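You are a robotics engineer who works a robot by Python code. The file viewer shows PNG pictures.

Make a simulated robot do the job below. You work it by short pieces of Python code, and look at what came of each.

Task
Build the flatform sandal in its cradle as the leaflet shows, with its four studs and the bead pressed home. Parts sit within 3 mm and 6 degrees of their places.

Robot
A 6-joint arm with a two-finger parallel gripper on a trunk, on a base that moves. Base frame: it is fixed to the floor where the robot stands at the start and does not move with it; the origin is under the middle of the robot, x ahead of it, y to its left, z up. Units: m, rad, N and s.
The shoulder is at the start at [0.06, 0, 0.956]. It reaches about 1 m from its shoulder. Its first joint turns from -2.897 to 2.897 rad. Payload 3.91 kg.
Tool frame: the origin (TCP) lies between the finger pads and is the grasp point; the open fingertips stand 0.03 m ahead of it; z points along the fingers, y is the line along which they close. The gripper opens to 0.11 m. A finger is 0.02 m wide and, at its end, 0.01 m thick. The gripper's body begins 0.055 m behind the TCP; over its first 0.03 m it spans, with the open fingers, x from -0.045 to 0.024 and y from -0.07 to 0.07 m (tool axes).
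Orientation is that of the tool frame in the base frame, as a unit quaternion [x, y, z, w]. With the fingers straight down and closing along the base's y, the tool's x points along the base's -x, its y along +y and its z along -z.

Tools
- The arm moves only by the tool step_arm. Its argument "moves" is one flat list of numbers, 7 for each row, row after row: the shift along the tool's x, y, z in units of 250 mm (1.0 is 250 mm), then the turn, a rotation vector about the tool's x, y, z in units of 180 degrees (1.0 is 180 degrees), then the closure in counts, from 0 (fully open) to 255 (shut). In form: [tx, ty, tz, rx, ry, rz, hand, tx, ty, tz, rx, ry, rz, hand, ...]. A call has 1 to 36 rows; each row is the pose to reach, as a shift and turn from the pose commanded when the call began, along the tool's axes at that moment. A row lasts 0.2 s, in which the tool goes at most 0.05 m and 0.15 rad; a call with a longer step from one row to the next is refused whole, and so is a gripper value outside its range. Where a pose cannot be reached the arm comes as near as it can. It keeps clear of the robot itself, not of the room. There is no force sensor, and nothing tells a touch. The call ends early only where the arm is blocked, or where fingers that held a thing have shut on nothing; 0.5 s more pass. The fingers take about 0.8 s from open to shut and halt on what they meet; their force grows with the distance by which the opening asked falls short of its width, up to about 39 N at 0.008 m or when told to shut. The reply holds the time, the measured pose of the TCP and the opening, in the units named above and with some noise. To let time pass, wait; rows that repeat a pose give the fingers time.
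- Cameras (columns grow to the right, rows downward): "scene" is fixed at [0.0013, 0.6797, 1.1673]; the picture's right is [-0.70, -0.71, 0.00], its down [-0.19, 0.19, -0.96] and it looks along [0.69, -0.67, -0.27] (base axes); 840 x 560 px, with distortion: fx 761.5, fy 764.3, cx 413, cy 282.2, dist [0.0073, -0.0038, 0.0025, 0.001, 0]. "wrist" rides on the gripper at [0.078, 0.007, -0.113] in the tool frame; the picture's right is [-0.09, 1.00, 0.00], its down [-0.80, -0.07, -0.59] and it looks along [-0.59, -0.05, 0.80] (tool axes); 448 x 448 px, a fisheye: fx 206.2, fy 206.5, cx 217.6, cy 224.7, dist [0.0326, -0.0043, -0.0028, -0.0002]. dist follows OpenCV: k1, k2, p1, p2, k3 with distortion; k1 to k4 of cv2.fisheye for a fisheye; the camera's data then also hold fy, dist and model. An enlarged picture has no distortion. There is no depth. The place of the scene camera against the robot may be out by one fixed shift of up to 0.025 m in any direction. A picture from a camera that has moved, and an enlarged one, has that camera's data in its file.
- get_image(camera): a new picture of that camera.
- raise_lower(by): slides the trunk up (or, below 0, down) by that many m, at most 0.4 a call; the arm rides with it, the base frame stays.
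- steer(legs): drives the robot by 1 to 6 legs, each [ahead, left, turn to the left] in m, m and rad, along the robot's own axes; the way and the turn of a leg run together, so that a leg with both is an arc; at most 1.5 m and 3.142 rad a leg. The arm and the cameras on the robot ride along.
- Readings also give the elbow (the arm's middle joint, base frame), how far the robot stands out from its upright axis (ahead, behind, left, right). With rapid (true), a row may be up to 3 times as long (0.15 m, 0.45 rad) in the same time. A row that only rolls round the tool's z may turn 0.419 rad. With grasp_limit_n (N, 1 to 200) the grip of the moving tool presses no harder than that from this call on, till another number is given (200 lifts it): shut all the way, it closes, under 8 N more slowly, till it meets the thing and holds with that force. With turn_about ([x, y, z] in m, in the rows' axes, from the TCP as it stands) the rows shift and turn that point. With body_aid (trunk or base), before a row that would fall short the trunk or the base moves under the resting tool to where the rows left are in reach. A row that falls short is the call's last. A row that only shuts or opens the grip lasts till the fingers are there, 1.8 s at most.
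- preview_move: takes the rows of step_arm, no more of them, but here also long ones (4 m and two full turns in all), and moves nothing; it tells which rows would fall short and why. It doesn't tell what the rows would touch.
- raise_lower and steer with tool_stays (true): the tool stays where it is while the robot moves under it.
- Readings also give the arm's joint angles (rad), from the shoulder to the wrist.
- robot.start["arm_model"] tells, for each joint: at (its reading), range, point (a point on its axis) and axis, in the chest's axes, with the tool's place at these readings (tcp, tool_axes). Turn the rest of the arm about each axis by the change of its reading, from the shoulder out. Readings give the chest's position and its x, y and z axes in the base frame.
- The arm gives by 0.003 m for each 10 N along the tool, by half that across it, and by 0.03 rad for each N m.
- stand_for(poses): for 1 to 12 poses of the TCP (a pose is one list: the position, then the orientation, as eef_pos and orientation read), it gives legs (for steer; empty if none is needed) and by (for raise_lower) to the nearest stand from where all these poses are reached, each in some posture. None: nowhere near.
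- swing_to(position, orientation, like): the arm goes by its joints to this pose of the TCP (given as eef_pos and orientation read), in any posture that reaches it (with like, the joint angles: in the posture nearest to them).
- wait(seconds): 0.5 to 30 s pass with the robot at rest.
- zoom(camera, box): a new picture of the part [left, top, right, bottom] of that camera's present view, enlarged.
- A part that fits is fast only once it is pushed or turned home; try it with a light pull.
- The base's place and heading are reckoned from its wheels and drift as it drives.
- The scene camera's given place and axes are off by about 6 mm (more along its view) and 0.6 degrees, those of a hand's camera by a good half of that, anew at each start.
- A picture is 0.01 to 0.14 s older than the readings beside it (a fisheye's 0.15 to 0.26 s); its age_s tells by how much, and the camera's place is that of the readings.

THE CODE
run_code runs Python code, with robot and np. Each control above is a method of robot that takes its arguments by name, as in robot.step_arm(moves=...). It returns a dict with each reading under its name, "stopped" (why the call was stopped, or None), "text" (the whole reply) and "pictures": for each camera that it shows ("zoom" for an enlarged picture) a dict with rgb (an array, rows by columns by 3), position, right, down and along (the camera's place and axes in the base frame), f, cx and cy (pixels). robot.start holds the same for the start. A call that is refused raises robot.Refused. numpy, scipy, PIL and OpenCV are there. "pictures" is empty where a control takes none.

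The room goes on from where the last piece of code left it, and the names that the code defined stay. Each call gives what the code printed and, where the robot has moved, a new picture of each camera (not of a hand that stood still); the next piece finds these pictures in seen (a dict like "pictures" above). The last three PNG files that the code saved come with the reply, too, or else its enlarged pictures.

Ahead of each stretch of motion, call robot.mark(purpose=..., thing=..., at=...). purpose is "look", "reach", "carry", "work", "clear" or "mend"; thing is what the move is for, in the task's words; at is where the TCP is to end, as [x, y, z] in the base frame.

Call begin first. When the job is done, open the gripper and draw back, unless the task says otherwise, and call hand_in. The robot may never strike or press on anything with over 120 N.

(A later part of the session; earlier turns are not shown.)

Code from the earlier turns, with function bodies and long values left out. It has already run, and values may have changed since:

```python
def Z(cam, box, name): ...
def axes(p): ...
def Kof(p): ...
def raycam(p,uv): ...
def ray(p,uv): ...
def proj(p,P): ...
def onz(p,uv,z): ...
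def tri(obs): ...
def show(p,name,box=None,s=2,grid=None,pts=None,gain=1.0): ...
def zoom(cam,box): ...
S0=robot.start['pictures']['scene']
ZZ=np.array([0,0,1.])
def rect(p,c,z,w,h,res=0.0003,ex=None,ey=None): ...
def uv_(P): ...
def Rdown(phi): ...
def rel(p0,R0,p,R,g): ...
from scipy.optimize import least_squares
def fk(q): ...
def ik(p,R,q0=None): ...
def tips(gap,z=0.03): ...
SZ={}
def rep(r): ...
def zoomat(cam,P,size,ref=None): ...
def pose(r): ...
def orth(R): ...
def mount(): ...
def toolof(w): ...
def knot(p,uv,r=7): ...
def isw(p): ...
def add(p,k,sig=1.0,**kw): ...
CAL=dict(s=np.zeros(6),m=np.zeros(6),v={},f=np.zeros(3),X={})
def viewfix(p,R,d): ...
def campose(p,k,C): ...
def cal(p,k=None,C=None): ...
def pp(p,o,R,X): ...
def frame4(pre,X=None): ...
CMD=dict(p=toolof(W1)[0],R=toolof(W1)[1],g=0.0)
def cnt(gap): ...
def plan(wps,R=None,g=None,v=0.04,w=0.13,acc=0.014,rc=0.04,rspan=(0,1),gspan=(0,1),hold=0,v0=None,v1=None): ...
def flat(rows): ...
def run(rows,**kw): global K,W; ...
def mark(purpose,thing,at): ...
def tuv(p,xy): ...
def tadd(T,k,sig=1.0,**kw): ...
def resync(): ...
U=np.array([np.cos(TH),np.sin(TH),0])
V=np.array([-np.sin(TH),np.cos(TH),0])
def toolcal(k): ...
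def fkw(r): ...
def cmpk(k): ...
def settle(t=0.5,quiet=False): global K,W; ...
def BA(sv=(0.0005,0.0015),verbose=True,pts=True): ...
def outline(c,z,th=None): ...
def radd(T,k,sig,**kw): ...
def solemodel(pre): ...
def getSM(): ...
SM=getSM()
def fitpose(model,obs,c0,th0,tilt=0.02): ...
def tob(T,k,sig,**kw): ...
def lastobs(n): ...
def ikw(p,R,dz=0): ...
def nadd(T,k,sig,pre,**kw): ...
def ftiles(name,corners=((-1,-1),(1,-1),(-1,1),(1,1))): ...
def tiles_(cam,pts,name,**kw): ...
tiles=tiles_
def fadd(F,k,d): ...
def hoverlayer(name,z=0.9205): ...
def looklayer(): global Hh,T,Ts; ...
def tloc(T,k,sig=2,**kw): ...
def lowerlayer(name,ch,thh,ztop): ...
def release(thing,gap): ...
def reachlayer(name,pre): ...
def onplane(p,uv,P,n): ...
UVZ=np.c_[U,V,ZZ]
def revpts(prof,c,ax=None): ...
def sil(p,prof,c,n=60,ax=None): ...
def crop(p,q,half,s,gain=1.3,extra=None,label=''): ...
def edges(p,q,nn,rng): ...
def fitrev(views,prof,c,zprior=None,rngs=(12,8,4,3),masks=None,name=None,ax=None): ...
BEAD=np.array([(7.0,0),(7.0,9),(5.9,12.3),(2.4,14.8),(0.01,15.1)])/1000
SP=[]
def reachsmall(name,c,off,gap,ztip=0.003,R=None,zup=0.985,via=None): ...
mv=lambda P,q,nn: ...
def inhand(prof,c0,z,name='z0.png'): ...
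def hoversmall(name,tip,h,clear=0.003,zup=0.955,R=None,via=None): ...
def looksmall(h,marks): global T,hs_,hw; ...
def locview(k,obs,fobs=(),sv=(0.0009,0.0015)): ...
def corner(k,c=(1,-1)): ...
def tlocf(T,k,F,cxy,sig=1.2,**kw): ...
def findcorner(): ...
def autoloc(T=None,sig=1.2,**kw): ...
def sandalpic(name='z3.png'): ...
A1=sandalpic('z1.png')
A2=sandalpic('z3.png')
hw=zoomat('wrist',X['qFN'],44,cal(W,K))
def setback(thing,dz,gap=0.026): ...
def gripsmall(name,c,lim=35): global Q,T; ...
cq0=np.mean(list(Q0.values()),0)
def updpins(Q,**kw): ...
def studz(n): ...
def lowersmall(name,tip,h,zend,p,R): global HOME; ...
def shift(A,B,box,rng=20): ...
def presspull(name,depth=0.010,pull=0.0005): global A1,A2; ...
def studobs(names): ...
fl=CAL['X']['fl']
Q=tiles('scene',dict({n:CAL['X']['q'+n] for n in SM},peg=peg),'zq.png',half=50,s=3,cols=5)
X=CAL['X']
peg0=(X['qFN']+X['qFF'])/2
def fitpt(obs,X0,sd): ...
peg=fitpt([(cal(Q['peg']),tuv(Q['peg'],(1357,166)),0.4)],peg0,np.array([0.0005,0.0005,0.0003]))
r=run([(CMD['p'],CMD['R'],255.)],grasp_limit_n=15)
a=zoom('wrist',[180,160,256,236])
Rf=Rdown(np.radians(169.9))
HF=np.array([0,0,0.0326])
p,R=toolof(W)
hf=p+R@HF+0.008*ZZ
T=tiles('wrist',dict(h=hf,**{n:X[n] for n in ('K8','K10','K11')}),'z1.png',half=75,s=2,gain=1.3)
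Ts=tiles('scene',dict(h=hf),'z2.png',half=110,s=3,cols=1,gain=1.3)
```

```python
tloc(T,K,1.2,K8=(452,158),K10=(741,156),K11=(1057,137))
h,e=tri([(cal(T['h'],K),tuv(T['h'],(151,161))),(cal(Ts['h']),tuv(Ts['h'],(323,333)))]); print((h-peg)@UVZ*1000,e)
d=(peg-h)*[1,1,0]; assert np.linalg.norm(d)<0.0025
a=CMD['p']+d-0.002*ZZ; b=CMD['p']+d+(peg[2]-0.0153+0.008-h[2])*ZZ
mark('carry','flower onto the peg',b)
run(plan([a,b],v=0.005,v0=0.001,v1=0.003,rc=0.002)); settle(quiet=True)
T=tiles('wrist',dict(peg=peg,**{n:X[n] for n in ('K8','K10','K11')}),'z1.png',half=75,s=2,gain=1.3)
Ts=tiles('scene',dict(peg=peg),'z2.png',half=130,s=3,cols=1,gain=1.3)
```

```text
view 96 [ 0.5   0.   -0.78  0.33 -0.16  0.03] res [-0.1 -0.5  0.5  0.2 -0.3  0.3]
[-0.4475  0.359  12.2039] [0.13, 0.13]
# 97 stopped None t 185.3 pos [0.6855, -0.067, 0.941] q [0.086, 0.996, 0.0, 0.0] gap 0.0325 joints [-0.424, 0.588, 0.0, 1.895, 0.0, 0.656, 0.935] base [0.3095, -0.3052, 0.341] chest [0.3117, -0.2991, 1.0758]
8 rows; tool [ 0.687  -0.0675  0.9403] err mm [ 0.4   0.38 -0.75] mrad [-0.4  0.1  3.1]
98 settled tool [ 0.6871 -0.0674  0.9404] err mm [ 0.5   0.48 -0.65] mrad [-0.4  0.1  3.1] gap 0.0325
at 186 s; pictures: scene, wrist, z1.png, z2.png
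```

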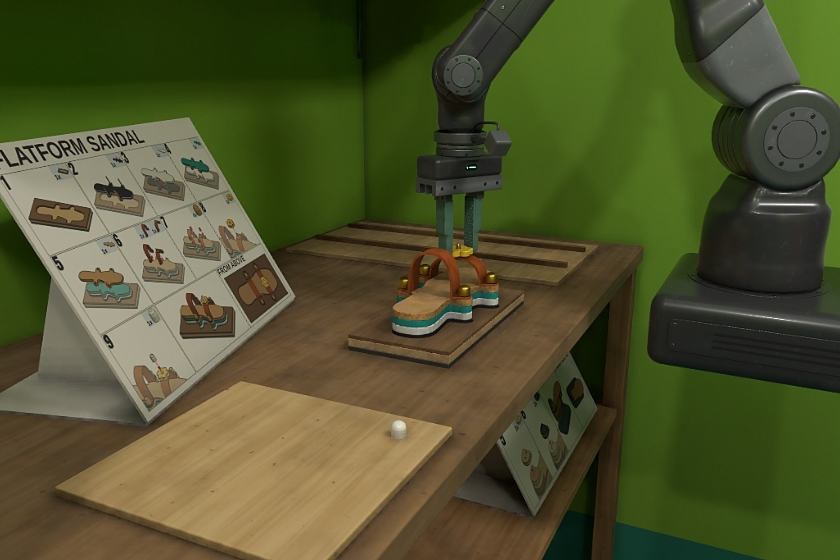

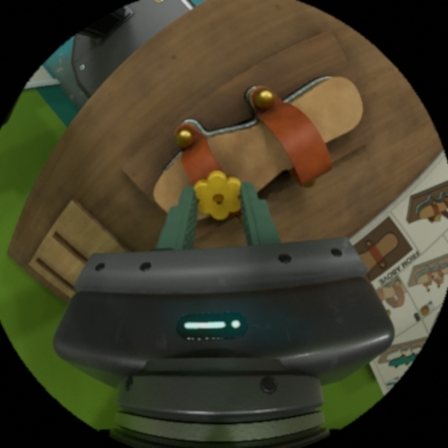

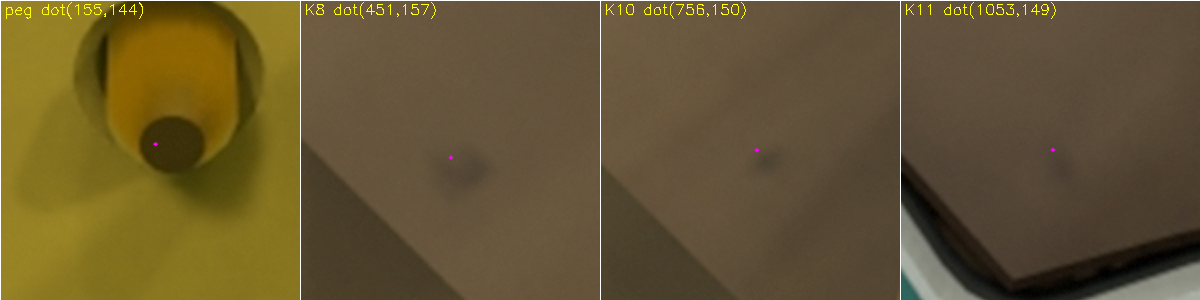

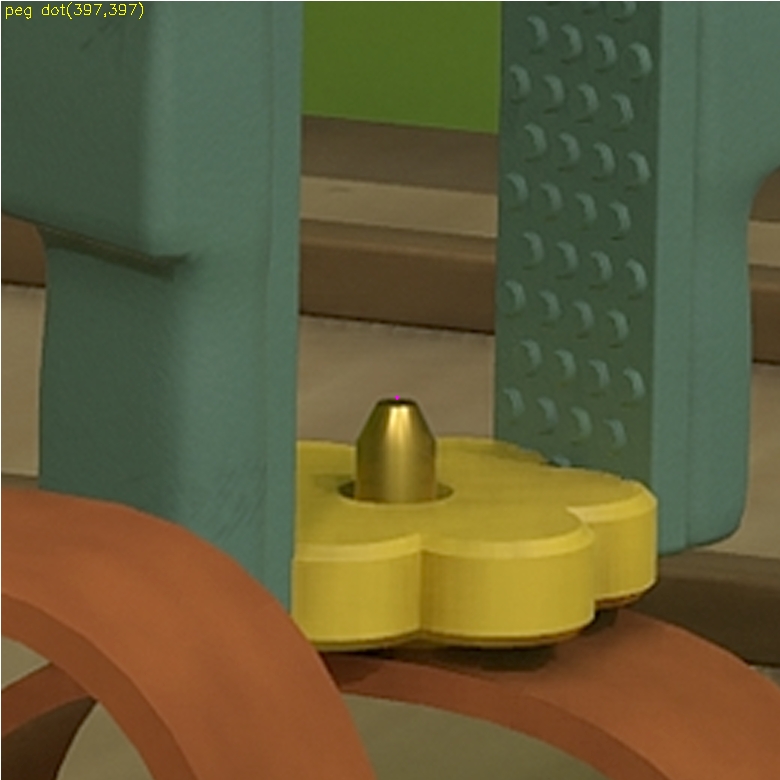

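```python
tloc(T,K,1.2,K8=(463,170),K10=(765,160),K11=(1060,166))
pegobs=[(cal(T['peg'],K),tuv(T['peg'],(172,144))),(cal(Ts['peg']),tuv(Ts['peg'],(397,401)))]
pg,e=tri(pegobs); print(pg,e,(pg-peg)@UVZ*1000); peg=pg
release('flower',0.048)
reachsmall('bead',SP[4],np.array([0.0008,-0.0003,0]),0.028,ztip=0.005,R=Rf,zup=1.005)
mark('reach','bead',CMD['p']); r=run([(CMD['p'],CMD['R'],255.)],grasp_limit_n=35)
T=tiles('wrist',{n:CAL['X'][n] for n in ('L1','L2','L3')},'z1.png',half=75,s=2,gain=1.1,cols=3)
a=zoomat('scene',SP[4]+0.01*ZZ,140,cal(S0)); show(a,'z2.png',s=1,gain=1.3)
Q=tiles('scene',dict(peg=peg),'zq.png',half=130,s=3,cols=1,gain=1.3)
```

```text
view 98 [-0.85 -0.12  0.22 -0.15  0.48 -0.28] res [-0.6 -0.4  0.5  0.3  0.  -0. ]
[ 0.6855 -0.0671  0.9238] [0.01, 0.01] [-0.3107  0.6653 -0.1383]
# 99 stopped None t 186.6 pos [0.6852, -0.0669, 0.9411] q [0.086, 0.996, -0.001, 0.0] gap 0.0482 joints [-0.424, 0.588, 0.0, 1.895, 0.0, 0.658, 0.935] base [0.3095, -0.3052, 0.341] chest [0.3117, -0.2991, 1.0758]
1 rows; tool [ 0.6868 -0.0674  0.9403] err mm [ 0.24  0.41 -0.68] mrad [-1.   0.6  3.2]
# 100 stopped None t 190.9 pos [0.4688, 0.2471, 0.8608] q [0.088, 0.996, -0.001, -0.002] gap 0.0285 joints [-1.161, 0.956, 0.0, 1.429, 0.005, 0.754, 1.67] base [0.3095, -0.3052, 0.341] chest [0.3102, -0.2975, 1.0761]
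19 rows; tool [0.4701 0.2463 0.8625] err mm [-0.51 -0.14 -0.86] mrad [-0.3  3.7  1.7]
# 101 stopped None t 192.2 pos [0.469, 0.2481, 0.8618] q [0.088, 0.996, 0.001, 0.0] gap 0.0132 joints [-1.161, 0.955, 0.0, 1.431, 0.0, 0.752, 1.674] base [0.3095, -0.3052, 0.341] chest [0.3102, -0.2975, 1.0761]
1 rows; tool [0.4709 0.2464 0.8624] err mm [ 0.31 -0.05 -0.96] mrad [ 1.4 -2.   0.4]
at 192 s; pictures: scene, wrist, z1.png, z2.png, zq.png
```

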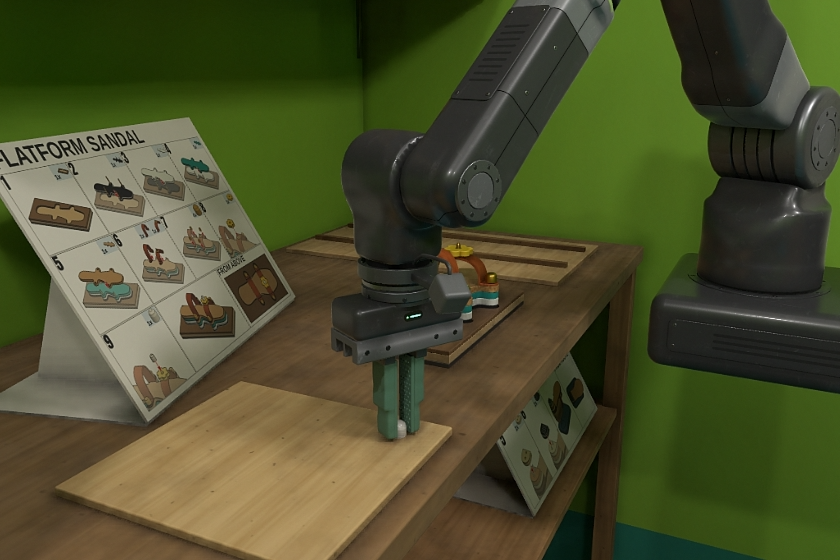

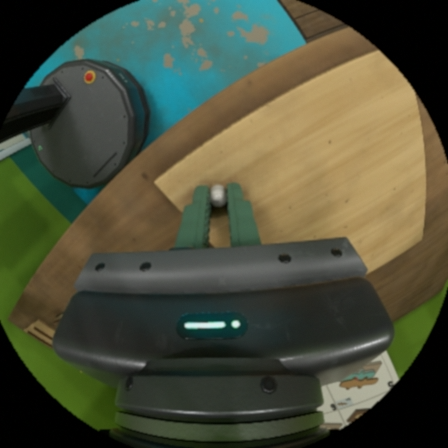

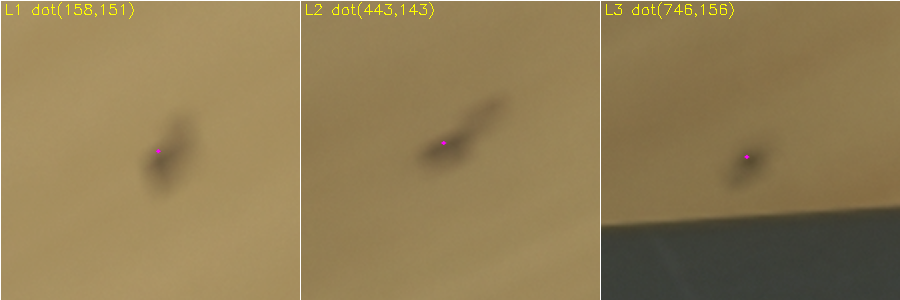

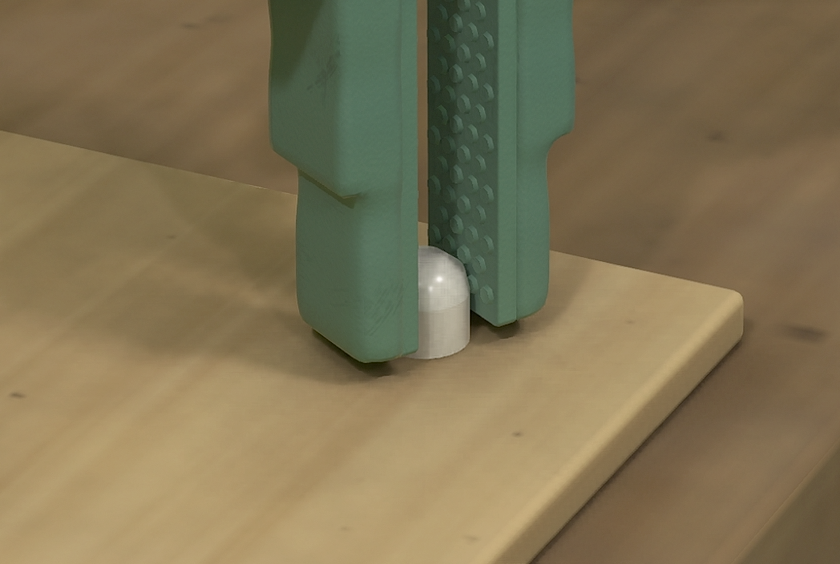

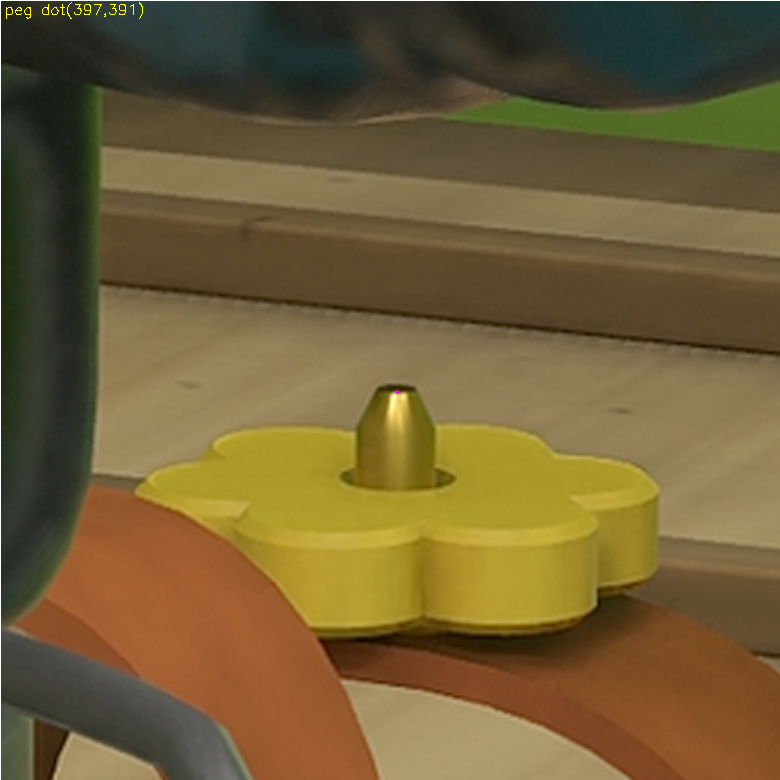

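```python
tloc(T,K,1.2,L1=(160,160),L2=(444,148),L3=(749,161))
HB,im0=inhand(BEAD,SP[4],0.8284,name='z3.png')
assert abs(HB[0])<0.004 and 0.031<HB[2]<0.036
peg=peg+0.0002*ZZ
hoversmall('bead onto the peg',peg,HB,clear=0.0035,zup=0.995,R=Rf,via=lambda b:[b+0.2*V-0.04*U])
looksmall(HB,('K8','K10','K11'))
```

```text
view 101 [-0.46 -0.18  0.11  0.01  0.1   0.03] res [-0.1 -0.1  0.2  0.1 -0.1 -0. ]
in hand [ 0.1494  0.0107 34.0956] 0.039985291365822184 [0.4703 0.2463 0.8284]
# 102 stopped None t 196.7 pos [0.6853, -0.0664, 0.961] q [0.088, 0.996, 0.001, 0.0] gap 0.0132 joints [-0.426, 0.539, 0.0, 1.885, 0.0, 0.716, 0.939] base [0.3095, -0.3052, 0.341] chest [0.3109, -0.2996, 1.0748]
21 rows; tool [ 0.6859 -0.0665  0.9613] err mm [ 0.19  0.71 -0.24] mrad [ 0.2 -0.9  1. ]
103 settled tool [ 0.6858 -0.0665  0.9614] err mm [ 0.06  0.69 -0.16] mrad [ 0.  -0.7  1. ] gap 0.0132
at 197 s; pictures: scene, wrist, z3.png, z1.png, z2.png
```

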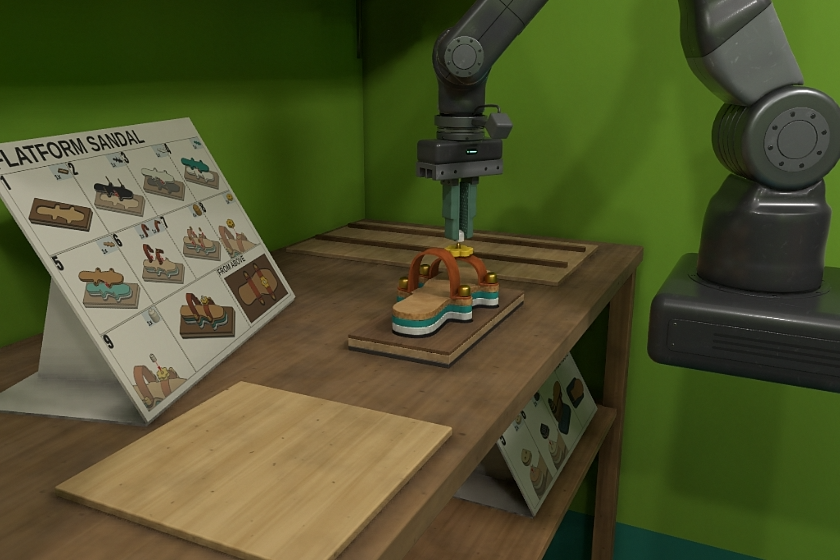

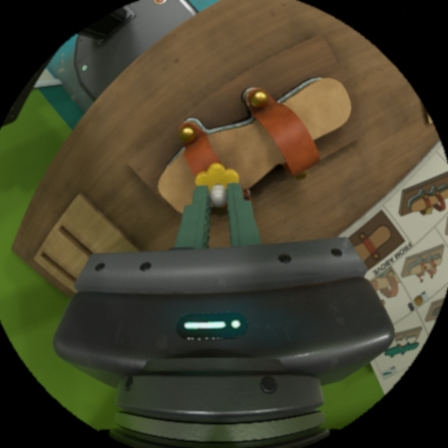

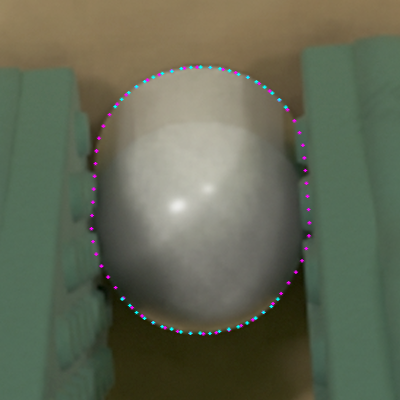

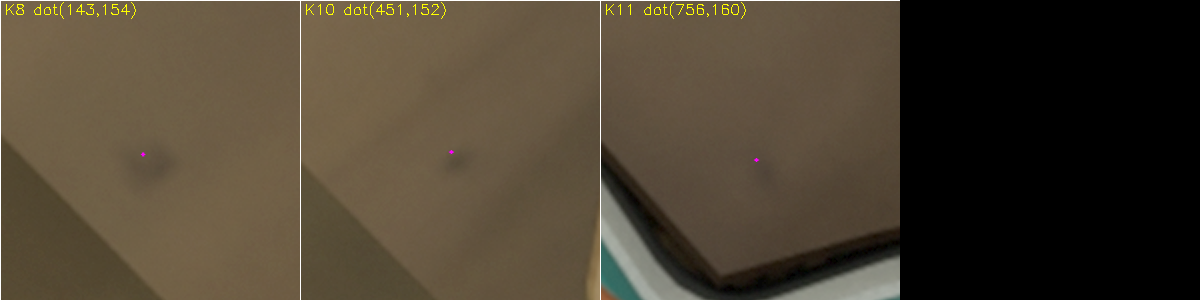

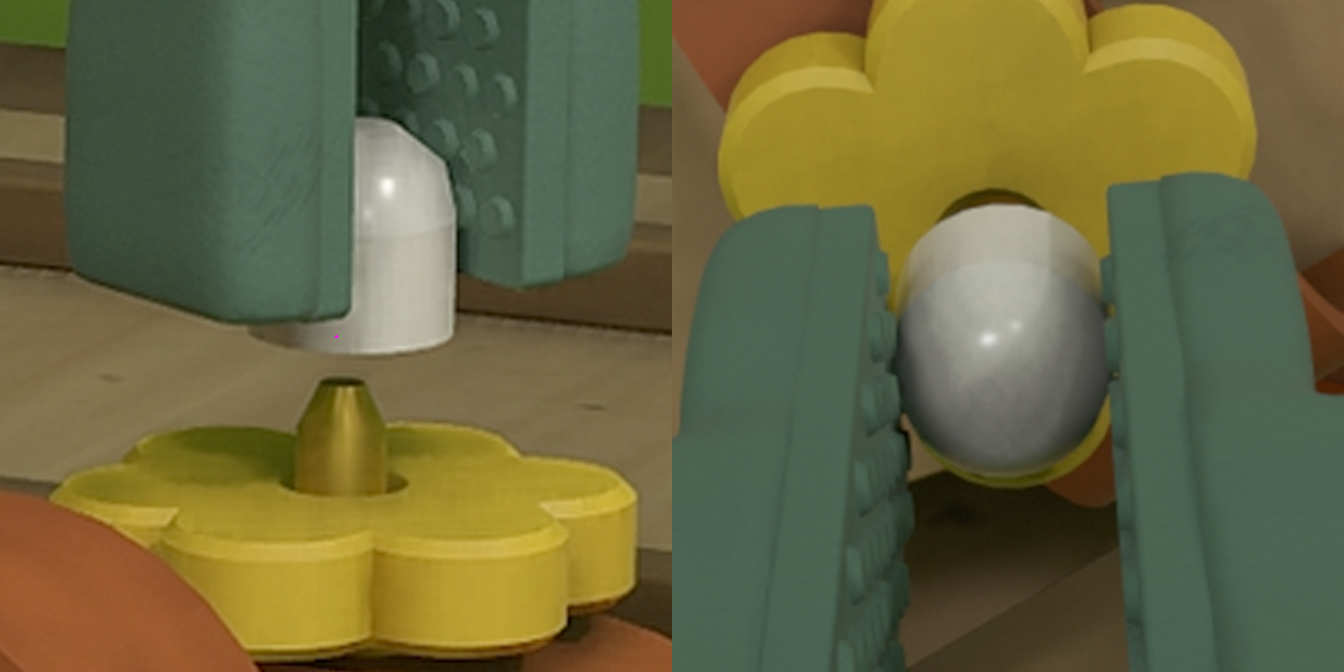

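```python
tloc(T,K,1.2,K8=(150,166),K10=(457,162),K11=(764,170))
p,R=toolcal(K)
c,e,ims=fitrev([cal(hw,K),cal(hs_)],BEAD,p+R@HB,masks=[mv,lambda P,q,nn:(nn[:,0]>0.4)|((nn[:,1]>0.85))],rngs=(5,3,2),name='z3.png')
print('direct',(c-peg)@UVZ*1000,'via hand',(p+R@HB-peg)@UVZ*1000)
assert np.linalg.norm(c-p-R@HB)<0.0012
HB=R.T@(c-p)
lowersmall('bead',peg,HB,peg[2]-0.0073,p,R)
looksmall(HB,('K8','K10','K11'))
```

```text
view 103 [-0.54 -0.31 -0.5   0.03  0.46 -0.56] res [-0.2 -0.5  0.3  0.  -0.1  0.3]
direct [-0.7878  0.8298  3.7934] via hand [-0.3871  0.5032  2.8105]
offset [-0.7878  0.8298  3.7934]
# 104 stopped None t 198.7 pos [0.6854, -0.0663, 0.9502] q [0.088, 0.996, 0.001, 0.0] gap 0.0132 joints [-0.424, 0.564, 0.0, 1.89, 0.0, 0.686, 0.937] base [0.3095, -0.3052, 0.341] chest [0.311, -0.2996, 1.0748]
6 rows; tool [ 0.6861 -0.0678  0.9508] err mm [-0.61 -0.08  0.27] mrad [0.2 1.5 0.9]
105 settled tool [ 0.6861 -0.0678  0.9507] err mm [-0.62 -0.08  0.26] mrad [0.2 1.6 0.9] gap 0.0132
at 199 s; pictures: scene, wrist, z3.png, z1.png, z2.png
```

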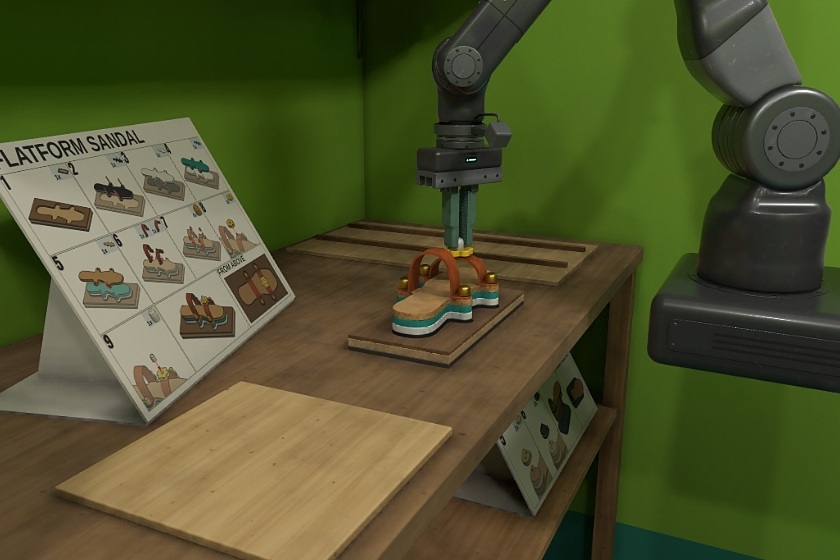

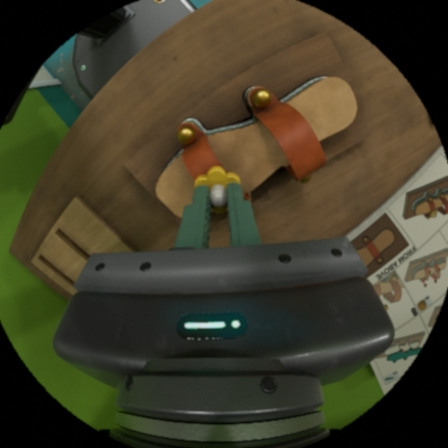

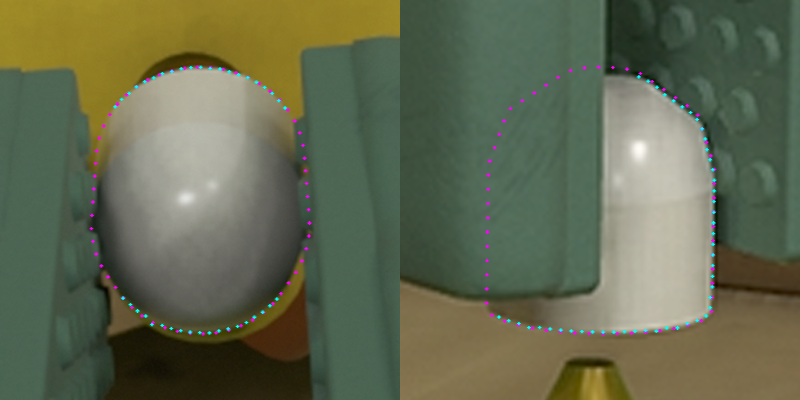

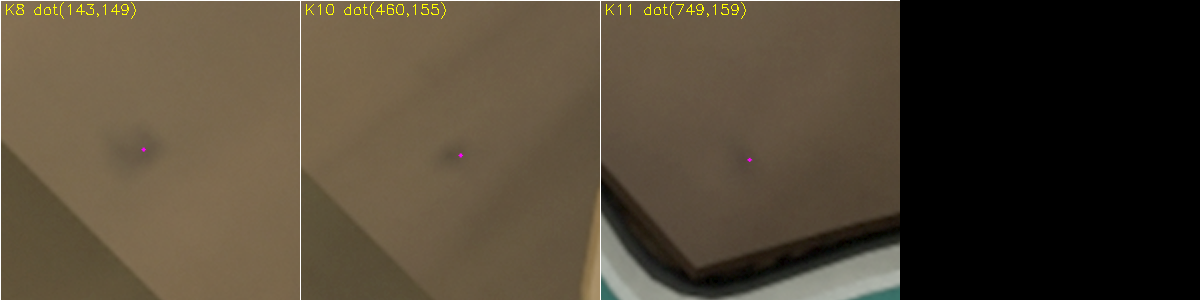

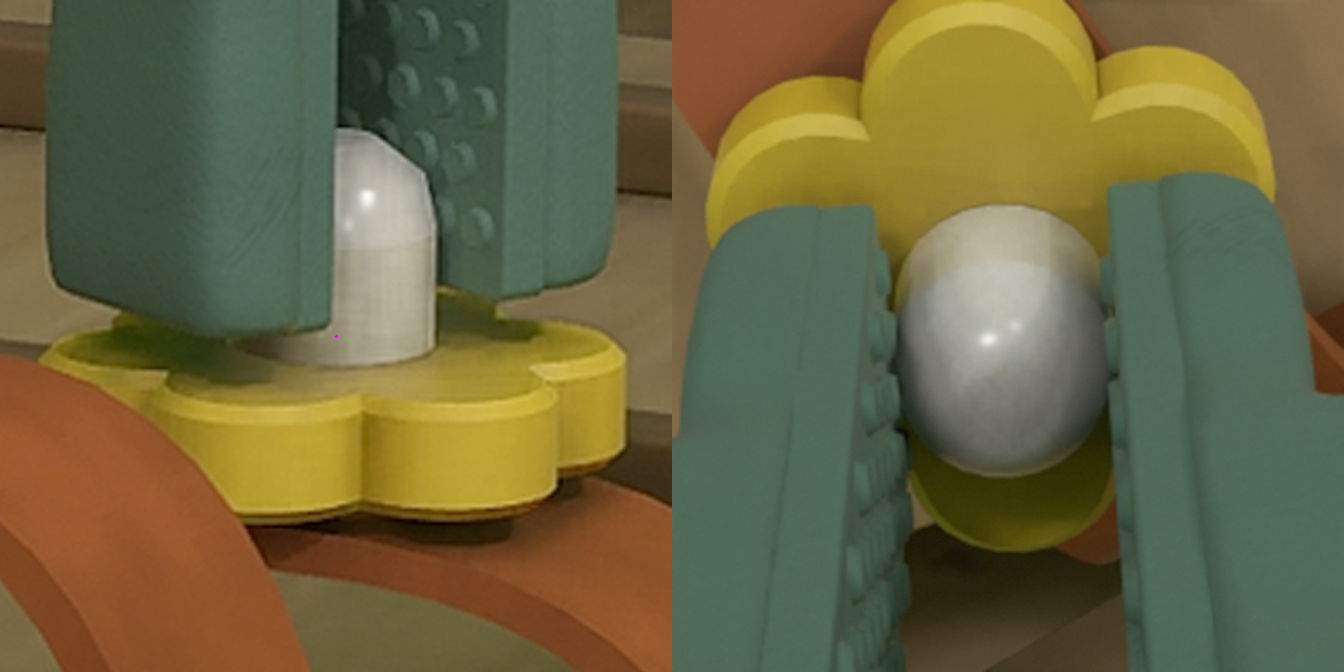

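```python
presspull('bead',depth=0.009,pull=0.002)
print('front strap',shift(A1,A2,[540,165,590,200]),'FN stud',shift(A1,A2,[635,245,705,315]),'flower',shift(A1,A2,[490,125,570,165]),'bead',shift(A1,A2,[486,55,515,110]))
```

```text
# 106 stopped None t 200.4 pos [0.6853, -0.0664, 0.95] q [0.087, 0.996, 0.002, 0.001] gap 0.0132 joints [-0.424, 0.567, 0.0, 1.89, -0.002, 0.679, 0.937] base [0.3095, -0.3052, 0.341] chest [0.3095, -0.3002, 1.0764]
5 rows; tool [ 0.6852 -0.0677  0.9509] err mm [-1.47 -0.04  9.42] mrad [ 1.8 -3.6  4.2]
# 107 stopped None t 201.7 pos [0.6852, -0.0664, 0.9507] q [0.088, 0.996, 0.001, 0.0] gap 0.0132 joints [-0.424, 0.56, 0.0, 1.89, 0.0, 0.688, 0.937] base [0.3095, -0.3052, 0.341] chest [0.3114, -0.301, 1.0764]
5 rows; tool [ 0.6864 -0.068   0.9521] err mm [-0.32 -0.3  -0.35] mrad [ 1.  -1.1  0.7]
front strap [ 0.   -2.75] FN stud [ 0.25 -0.5 ] flower [ 0.   -2.75] bead [ 0.   -2.75]
at 202 s; pictures: scene, wrist, z1.png, z3.png, z2.png
```

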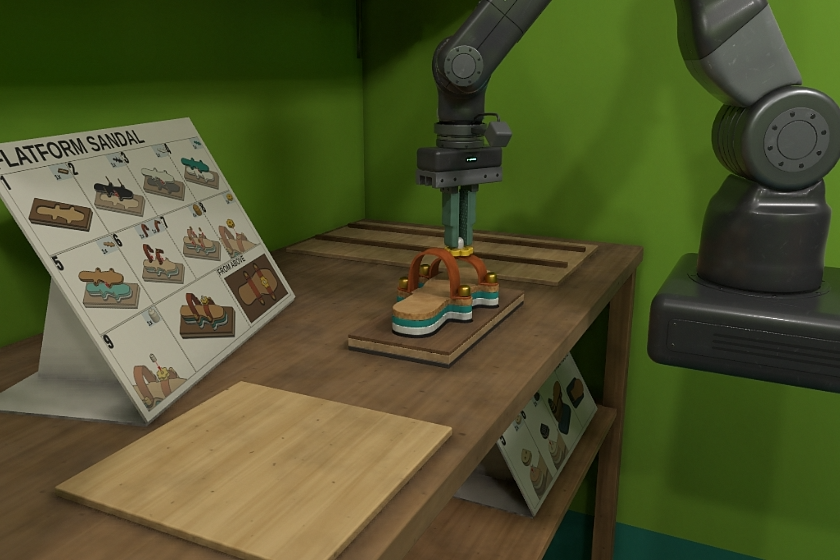

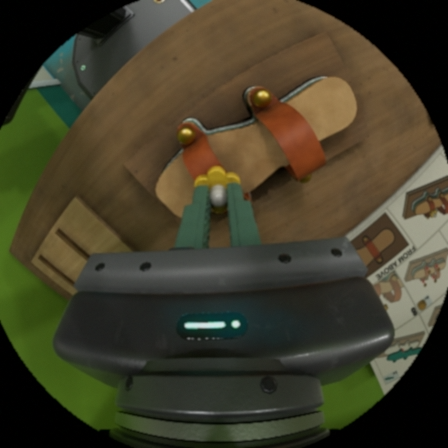

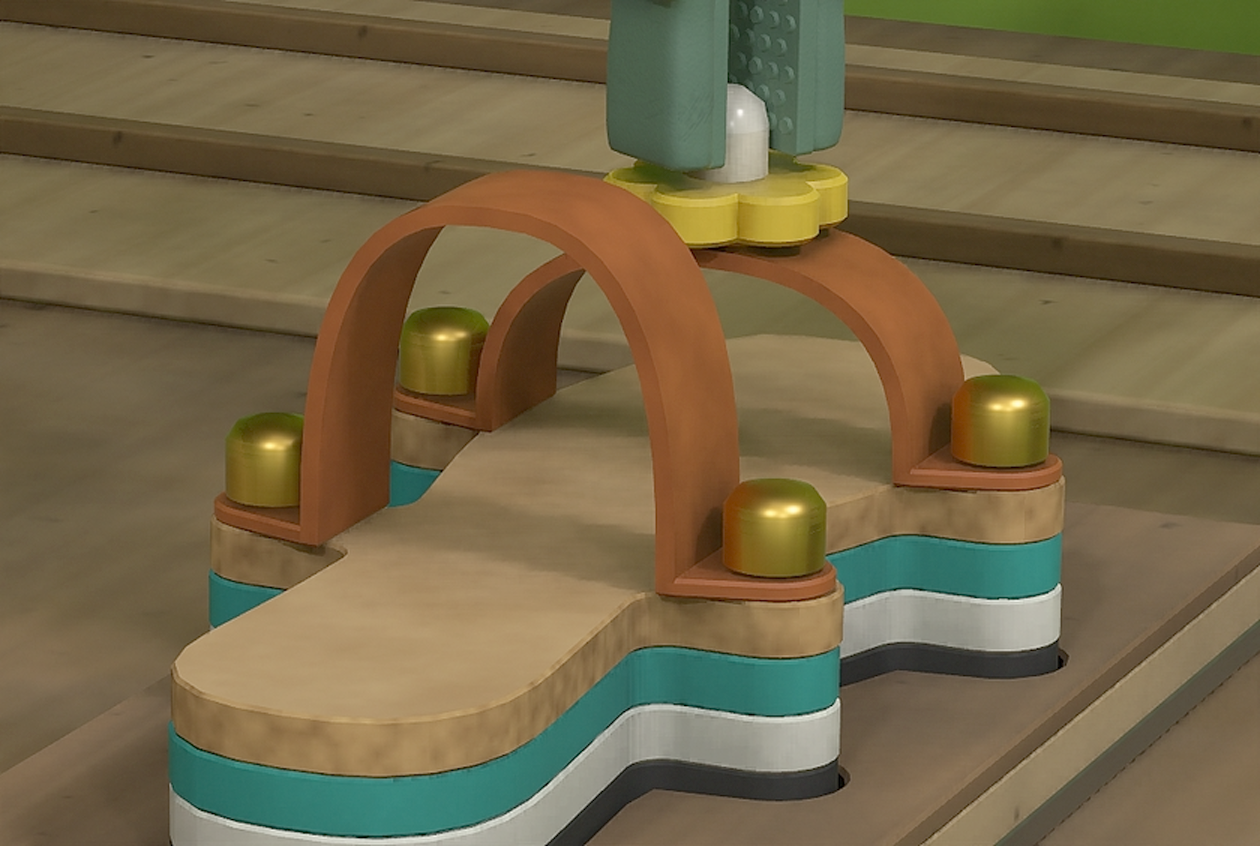

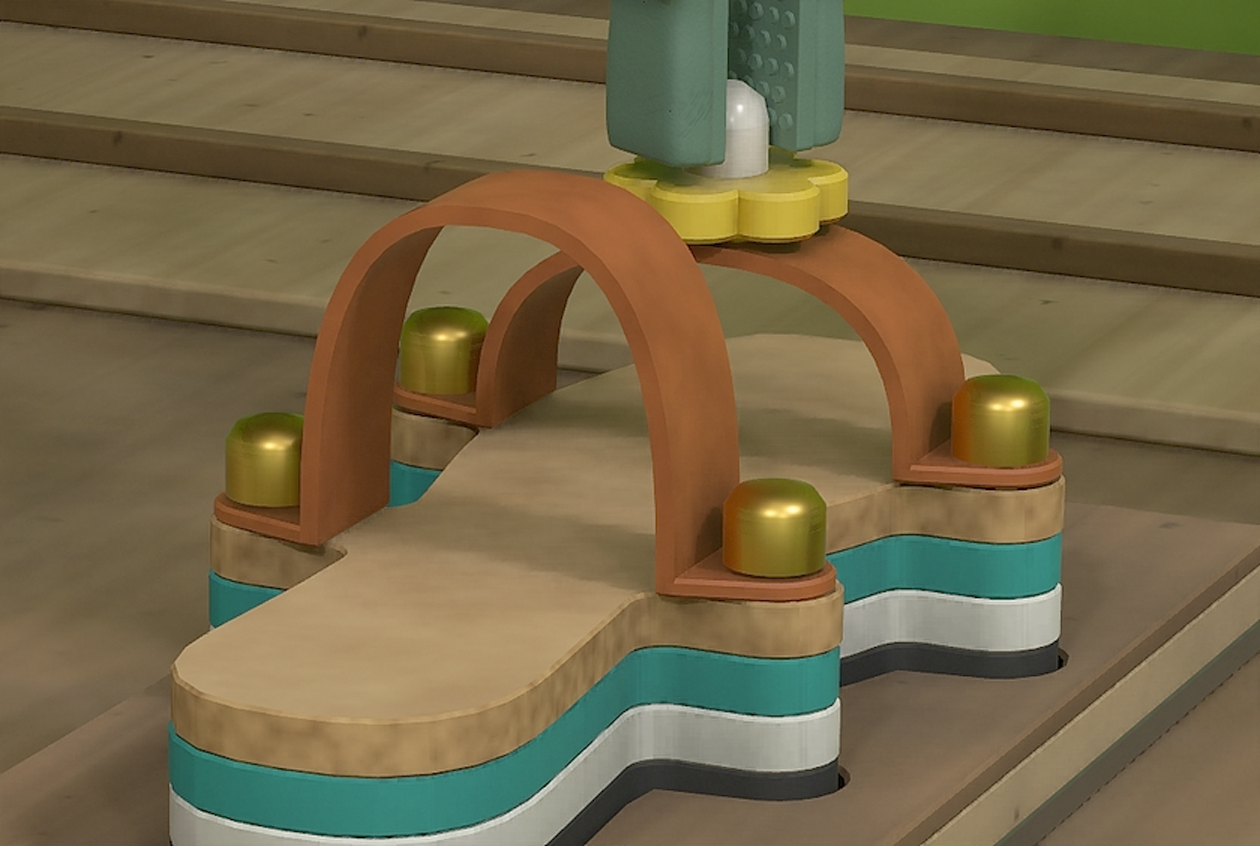

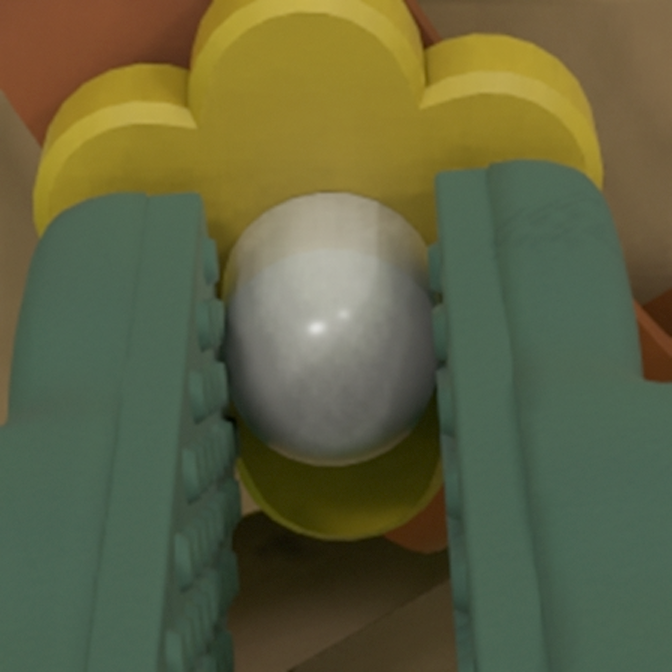

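```python
g=CMD['p']+0.0015*ZZ; mark('work','bead: light pull',g)
run(plan([g],v=0.002,acc=0.002))
A3=sandalpic('z3.png')
print('front strap',shift(A1,A3,[540,165,590,200]),'FN stud',shift(A1,A3,[635,245,705,315]),'FF stud',shift(A1,A3,[270,200,320,265]),'flower',shift(A1,A3,[490,125,570,165]),'bead',shift(A1,A3,[486,55,515,110]),'seam',shift(A1,A3,[620,420,700,440]))
```

```text
# 108 stopped None t 202.2 pos [0.6855, -0.0673, 0.9535] q [0.088, 0.996, 0.001, 0.0] gap 0.0132 joints [-0.424, 0.56, 0.0, 1.89, 0.0, 0.689, 0.937] base [0.3095, -0.3052, 0.341] chest [0.3113, -0.301, 1.0766]
2 rows; tool [ 0.685  -0.0675  0.9533] err mm [-1.68  0.2  -0.7 ] mrad [ 0.8 -0.5  1.1]
front strap [ 0.5  -6.75] FN stud [ 1. -4.] FF stud [ 0.5 -3. ] flower [ 0.75 -6.75] bead [ 0.5  -6.75] seam [ 1.25 -3.75]
at 202 s; pictures: scene, wrist, z3.png
```

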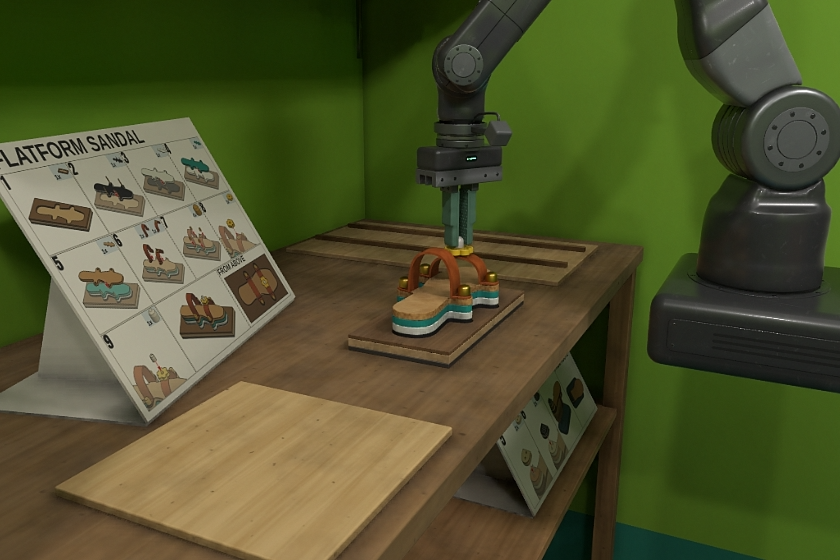

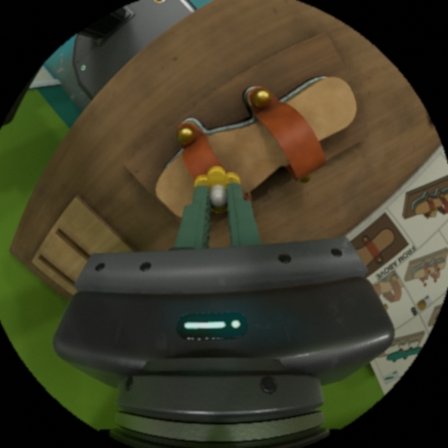

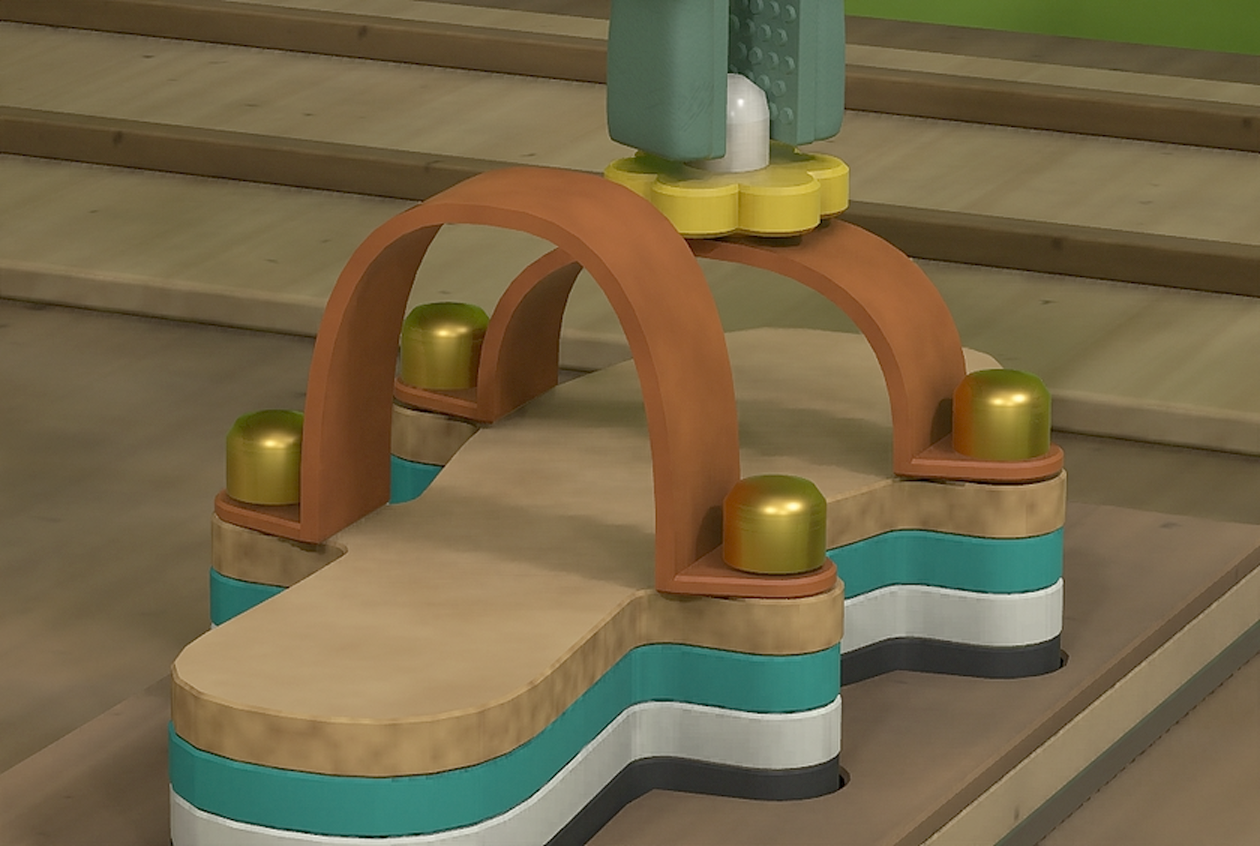

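```python
setback('bead',0.003,gap=0.03)
a=CMD['p']+0.08*ZZ; g=a+0.05*ZZ-0.03*U
mark('clear','finished sandal',g)
run(plan([a,g],g=0.0,v=0.04,acc=0.01,gspan=(0.2,0.8))); settle(quiet=True)
X=CAL['X']
a=zoom('scene',[335,225,545,370]); show(a,'z1.png',s=1.5,gain=1.5)
Q=tiles('scene',dict({n:X['q'+n] for n in SM},peg=peg),'zq.png',half=55,s=2.5,cols=5)
for n in ('FN','RN','FF','RF'): studz(n)
pq=cal(Q['peg']); c,e,_=fitrev([pq],BEAD,peg-0.007*ZZ,zprior=(peg[2]-0.007,0.00001),rngs=(5,3,2))
print('bead bottom rel peg tip',(onplane(pq,proj(pq,c),peg,(peg-pq['position'])*[1,1,0])[0]-peg)@UVZ*1000)
wz=zoomat('wrist',cq0+0.01*V,130,cal(W,K))
show(np.vstack([rect(cal(wz,K),cq0,0.8716,0.3,0.16,res=0.0003),rect(cal(wz,K),peg,peg[2]-0.007,0.3,0.07,res=0.0003)]),'z2.png',s=1,gain=1.5)
print('cradle moved px',shift(SZ['cr1'],zoom('scene',[340,285,480,378]),[600,390,700,510]))
```

```text
# 109 stopped None t 203.5 pos [0.685, -0.0656, 0.9497] q [0.087, 0.996, -0.001, 0.001] gap 0.0299 joints [-0.424, 0.564, 0.0, 1.89, -0.002, 0.688, 0.939] base [0.3095, -0.3052, 0.341] chest [0.3112, -0.3011, 1.0766]
4 rows; tool [ 0.6865 -0.068   0.9514] err mm [-0.2  -0.31  0.4 ] mrad [-2.1  0.4 -0. ]
# 110 stopped None t 205.5 pos [0.6571, -0.0772, 1.0807] q [0.087, 0.996, -0.001, 0.002] gap 0.11 joints [-0.461, 0.248, 0.0, 1.829, -0.002, 1.063, 0.974] base [0.3095, -0.3052, 0.341] chest [0.31, -0.3015, 1.0767]
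8 rows; tool [ 0.6583 -0.0771  1.0815] err mm [-0.21  0.76  0.48] mrad [-0.4  0.1  1.4]
111 settled tool [ 0.6584 -0.0772  1.0812] err mm [-0.13  0.64  0.21] mrad [-0.7  1.1  1.6] gap 0.11
FN stud bottom rel pin tip [-0.235  -0.0856 -7.0196]
RN stud bottom rel pin tip [-0.0198 -0.008  -6.9173]
FF stud bottom rel pin tip [-0.2825 -0.1327 -6.9531]
RF stud bottom rel pin tip [-0.0869 -0.0438 -6.8653]
bead bottom rel peg tip [-0.1147 -0.0478 -7.0488]
cradle moved px [0. 0.]
at 206 s; pictures: scene, wrist, z1.png, zq.png, z2.png
```

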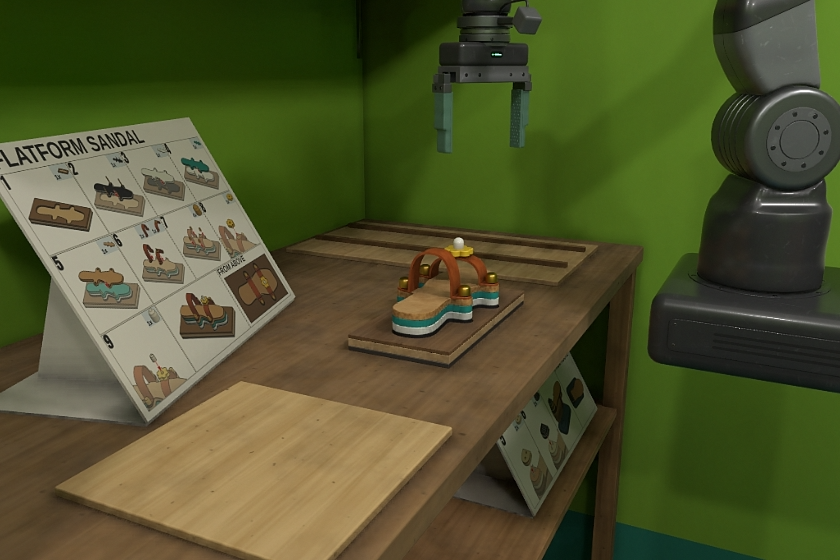

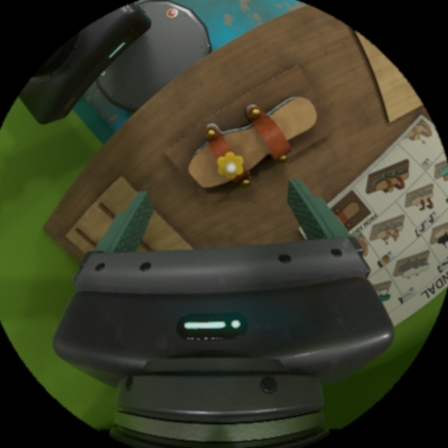

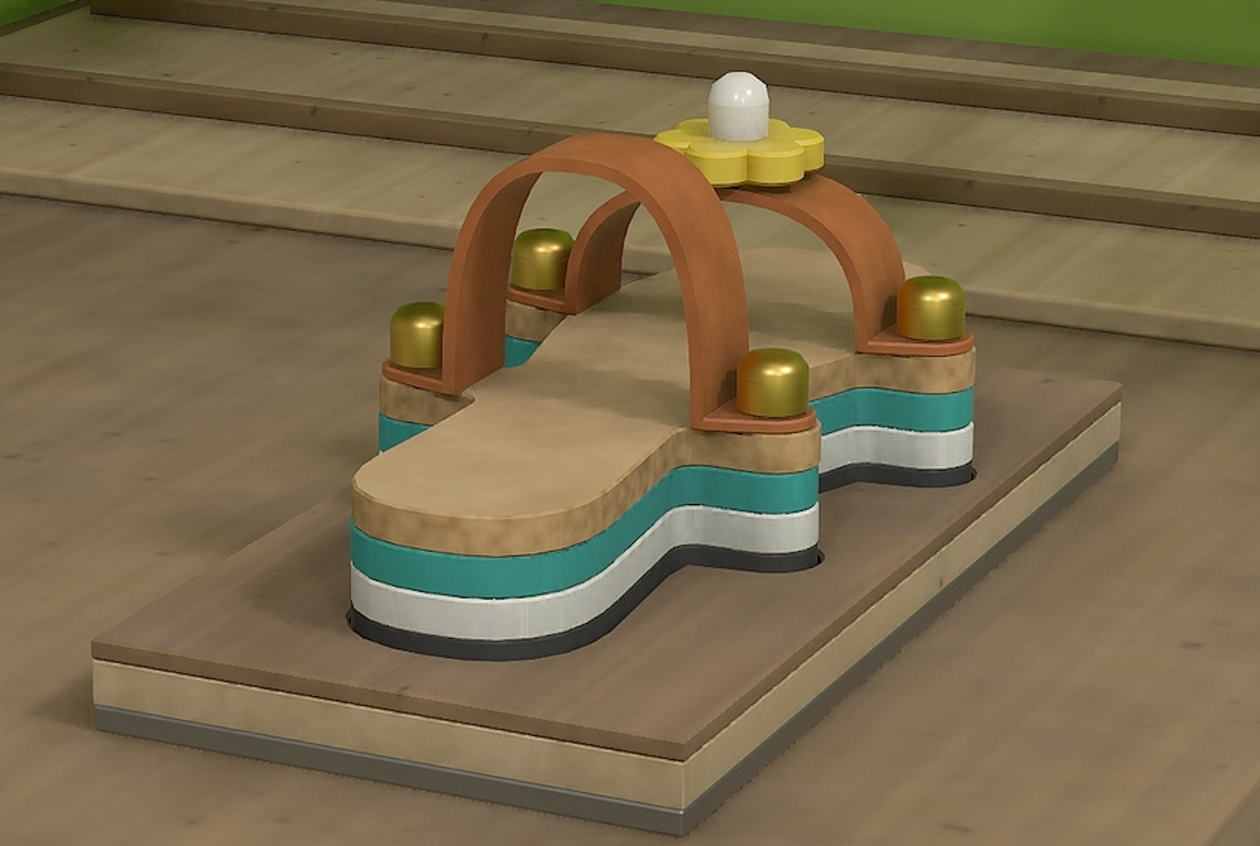

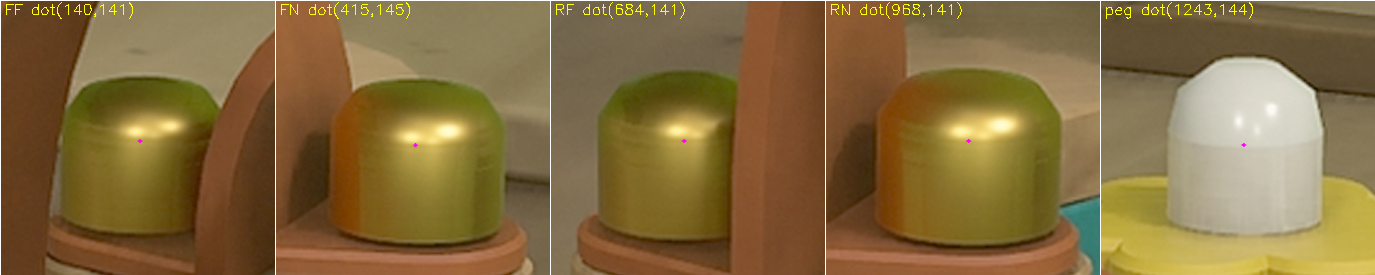

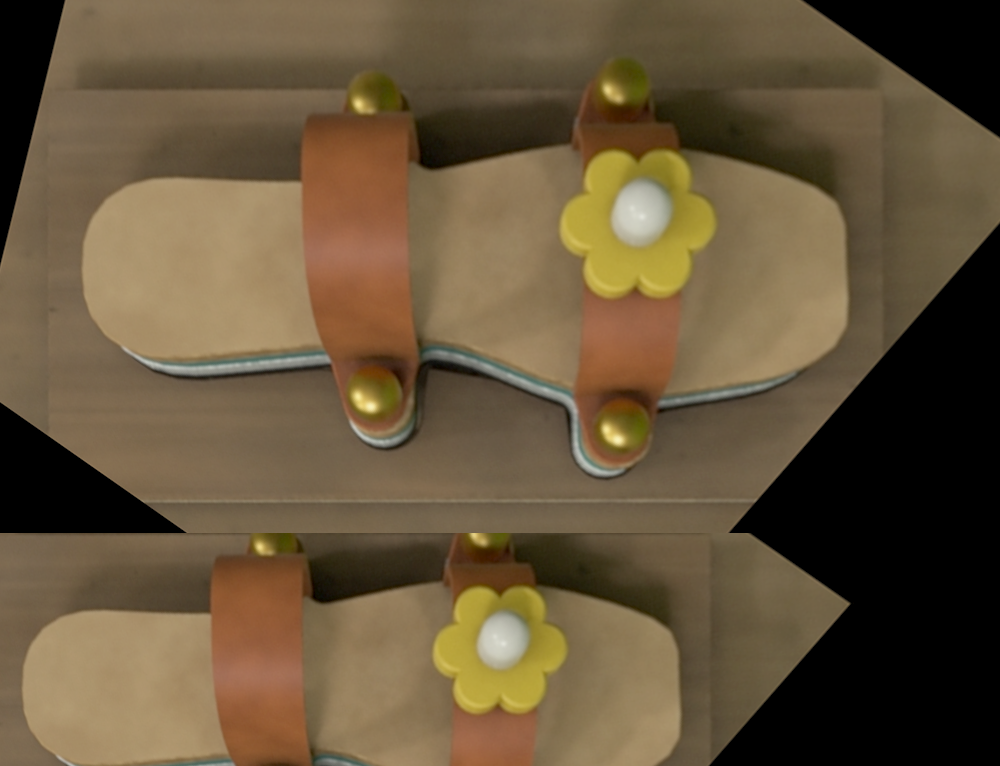

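Request:
hand_in()

```text
Handed in.
```

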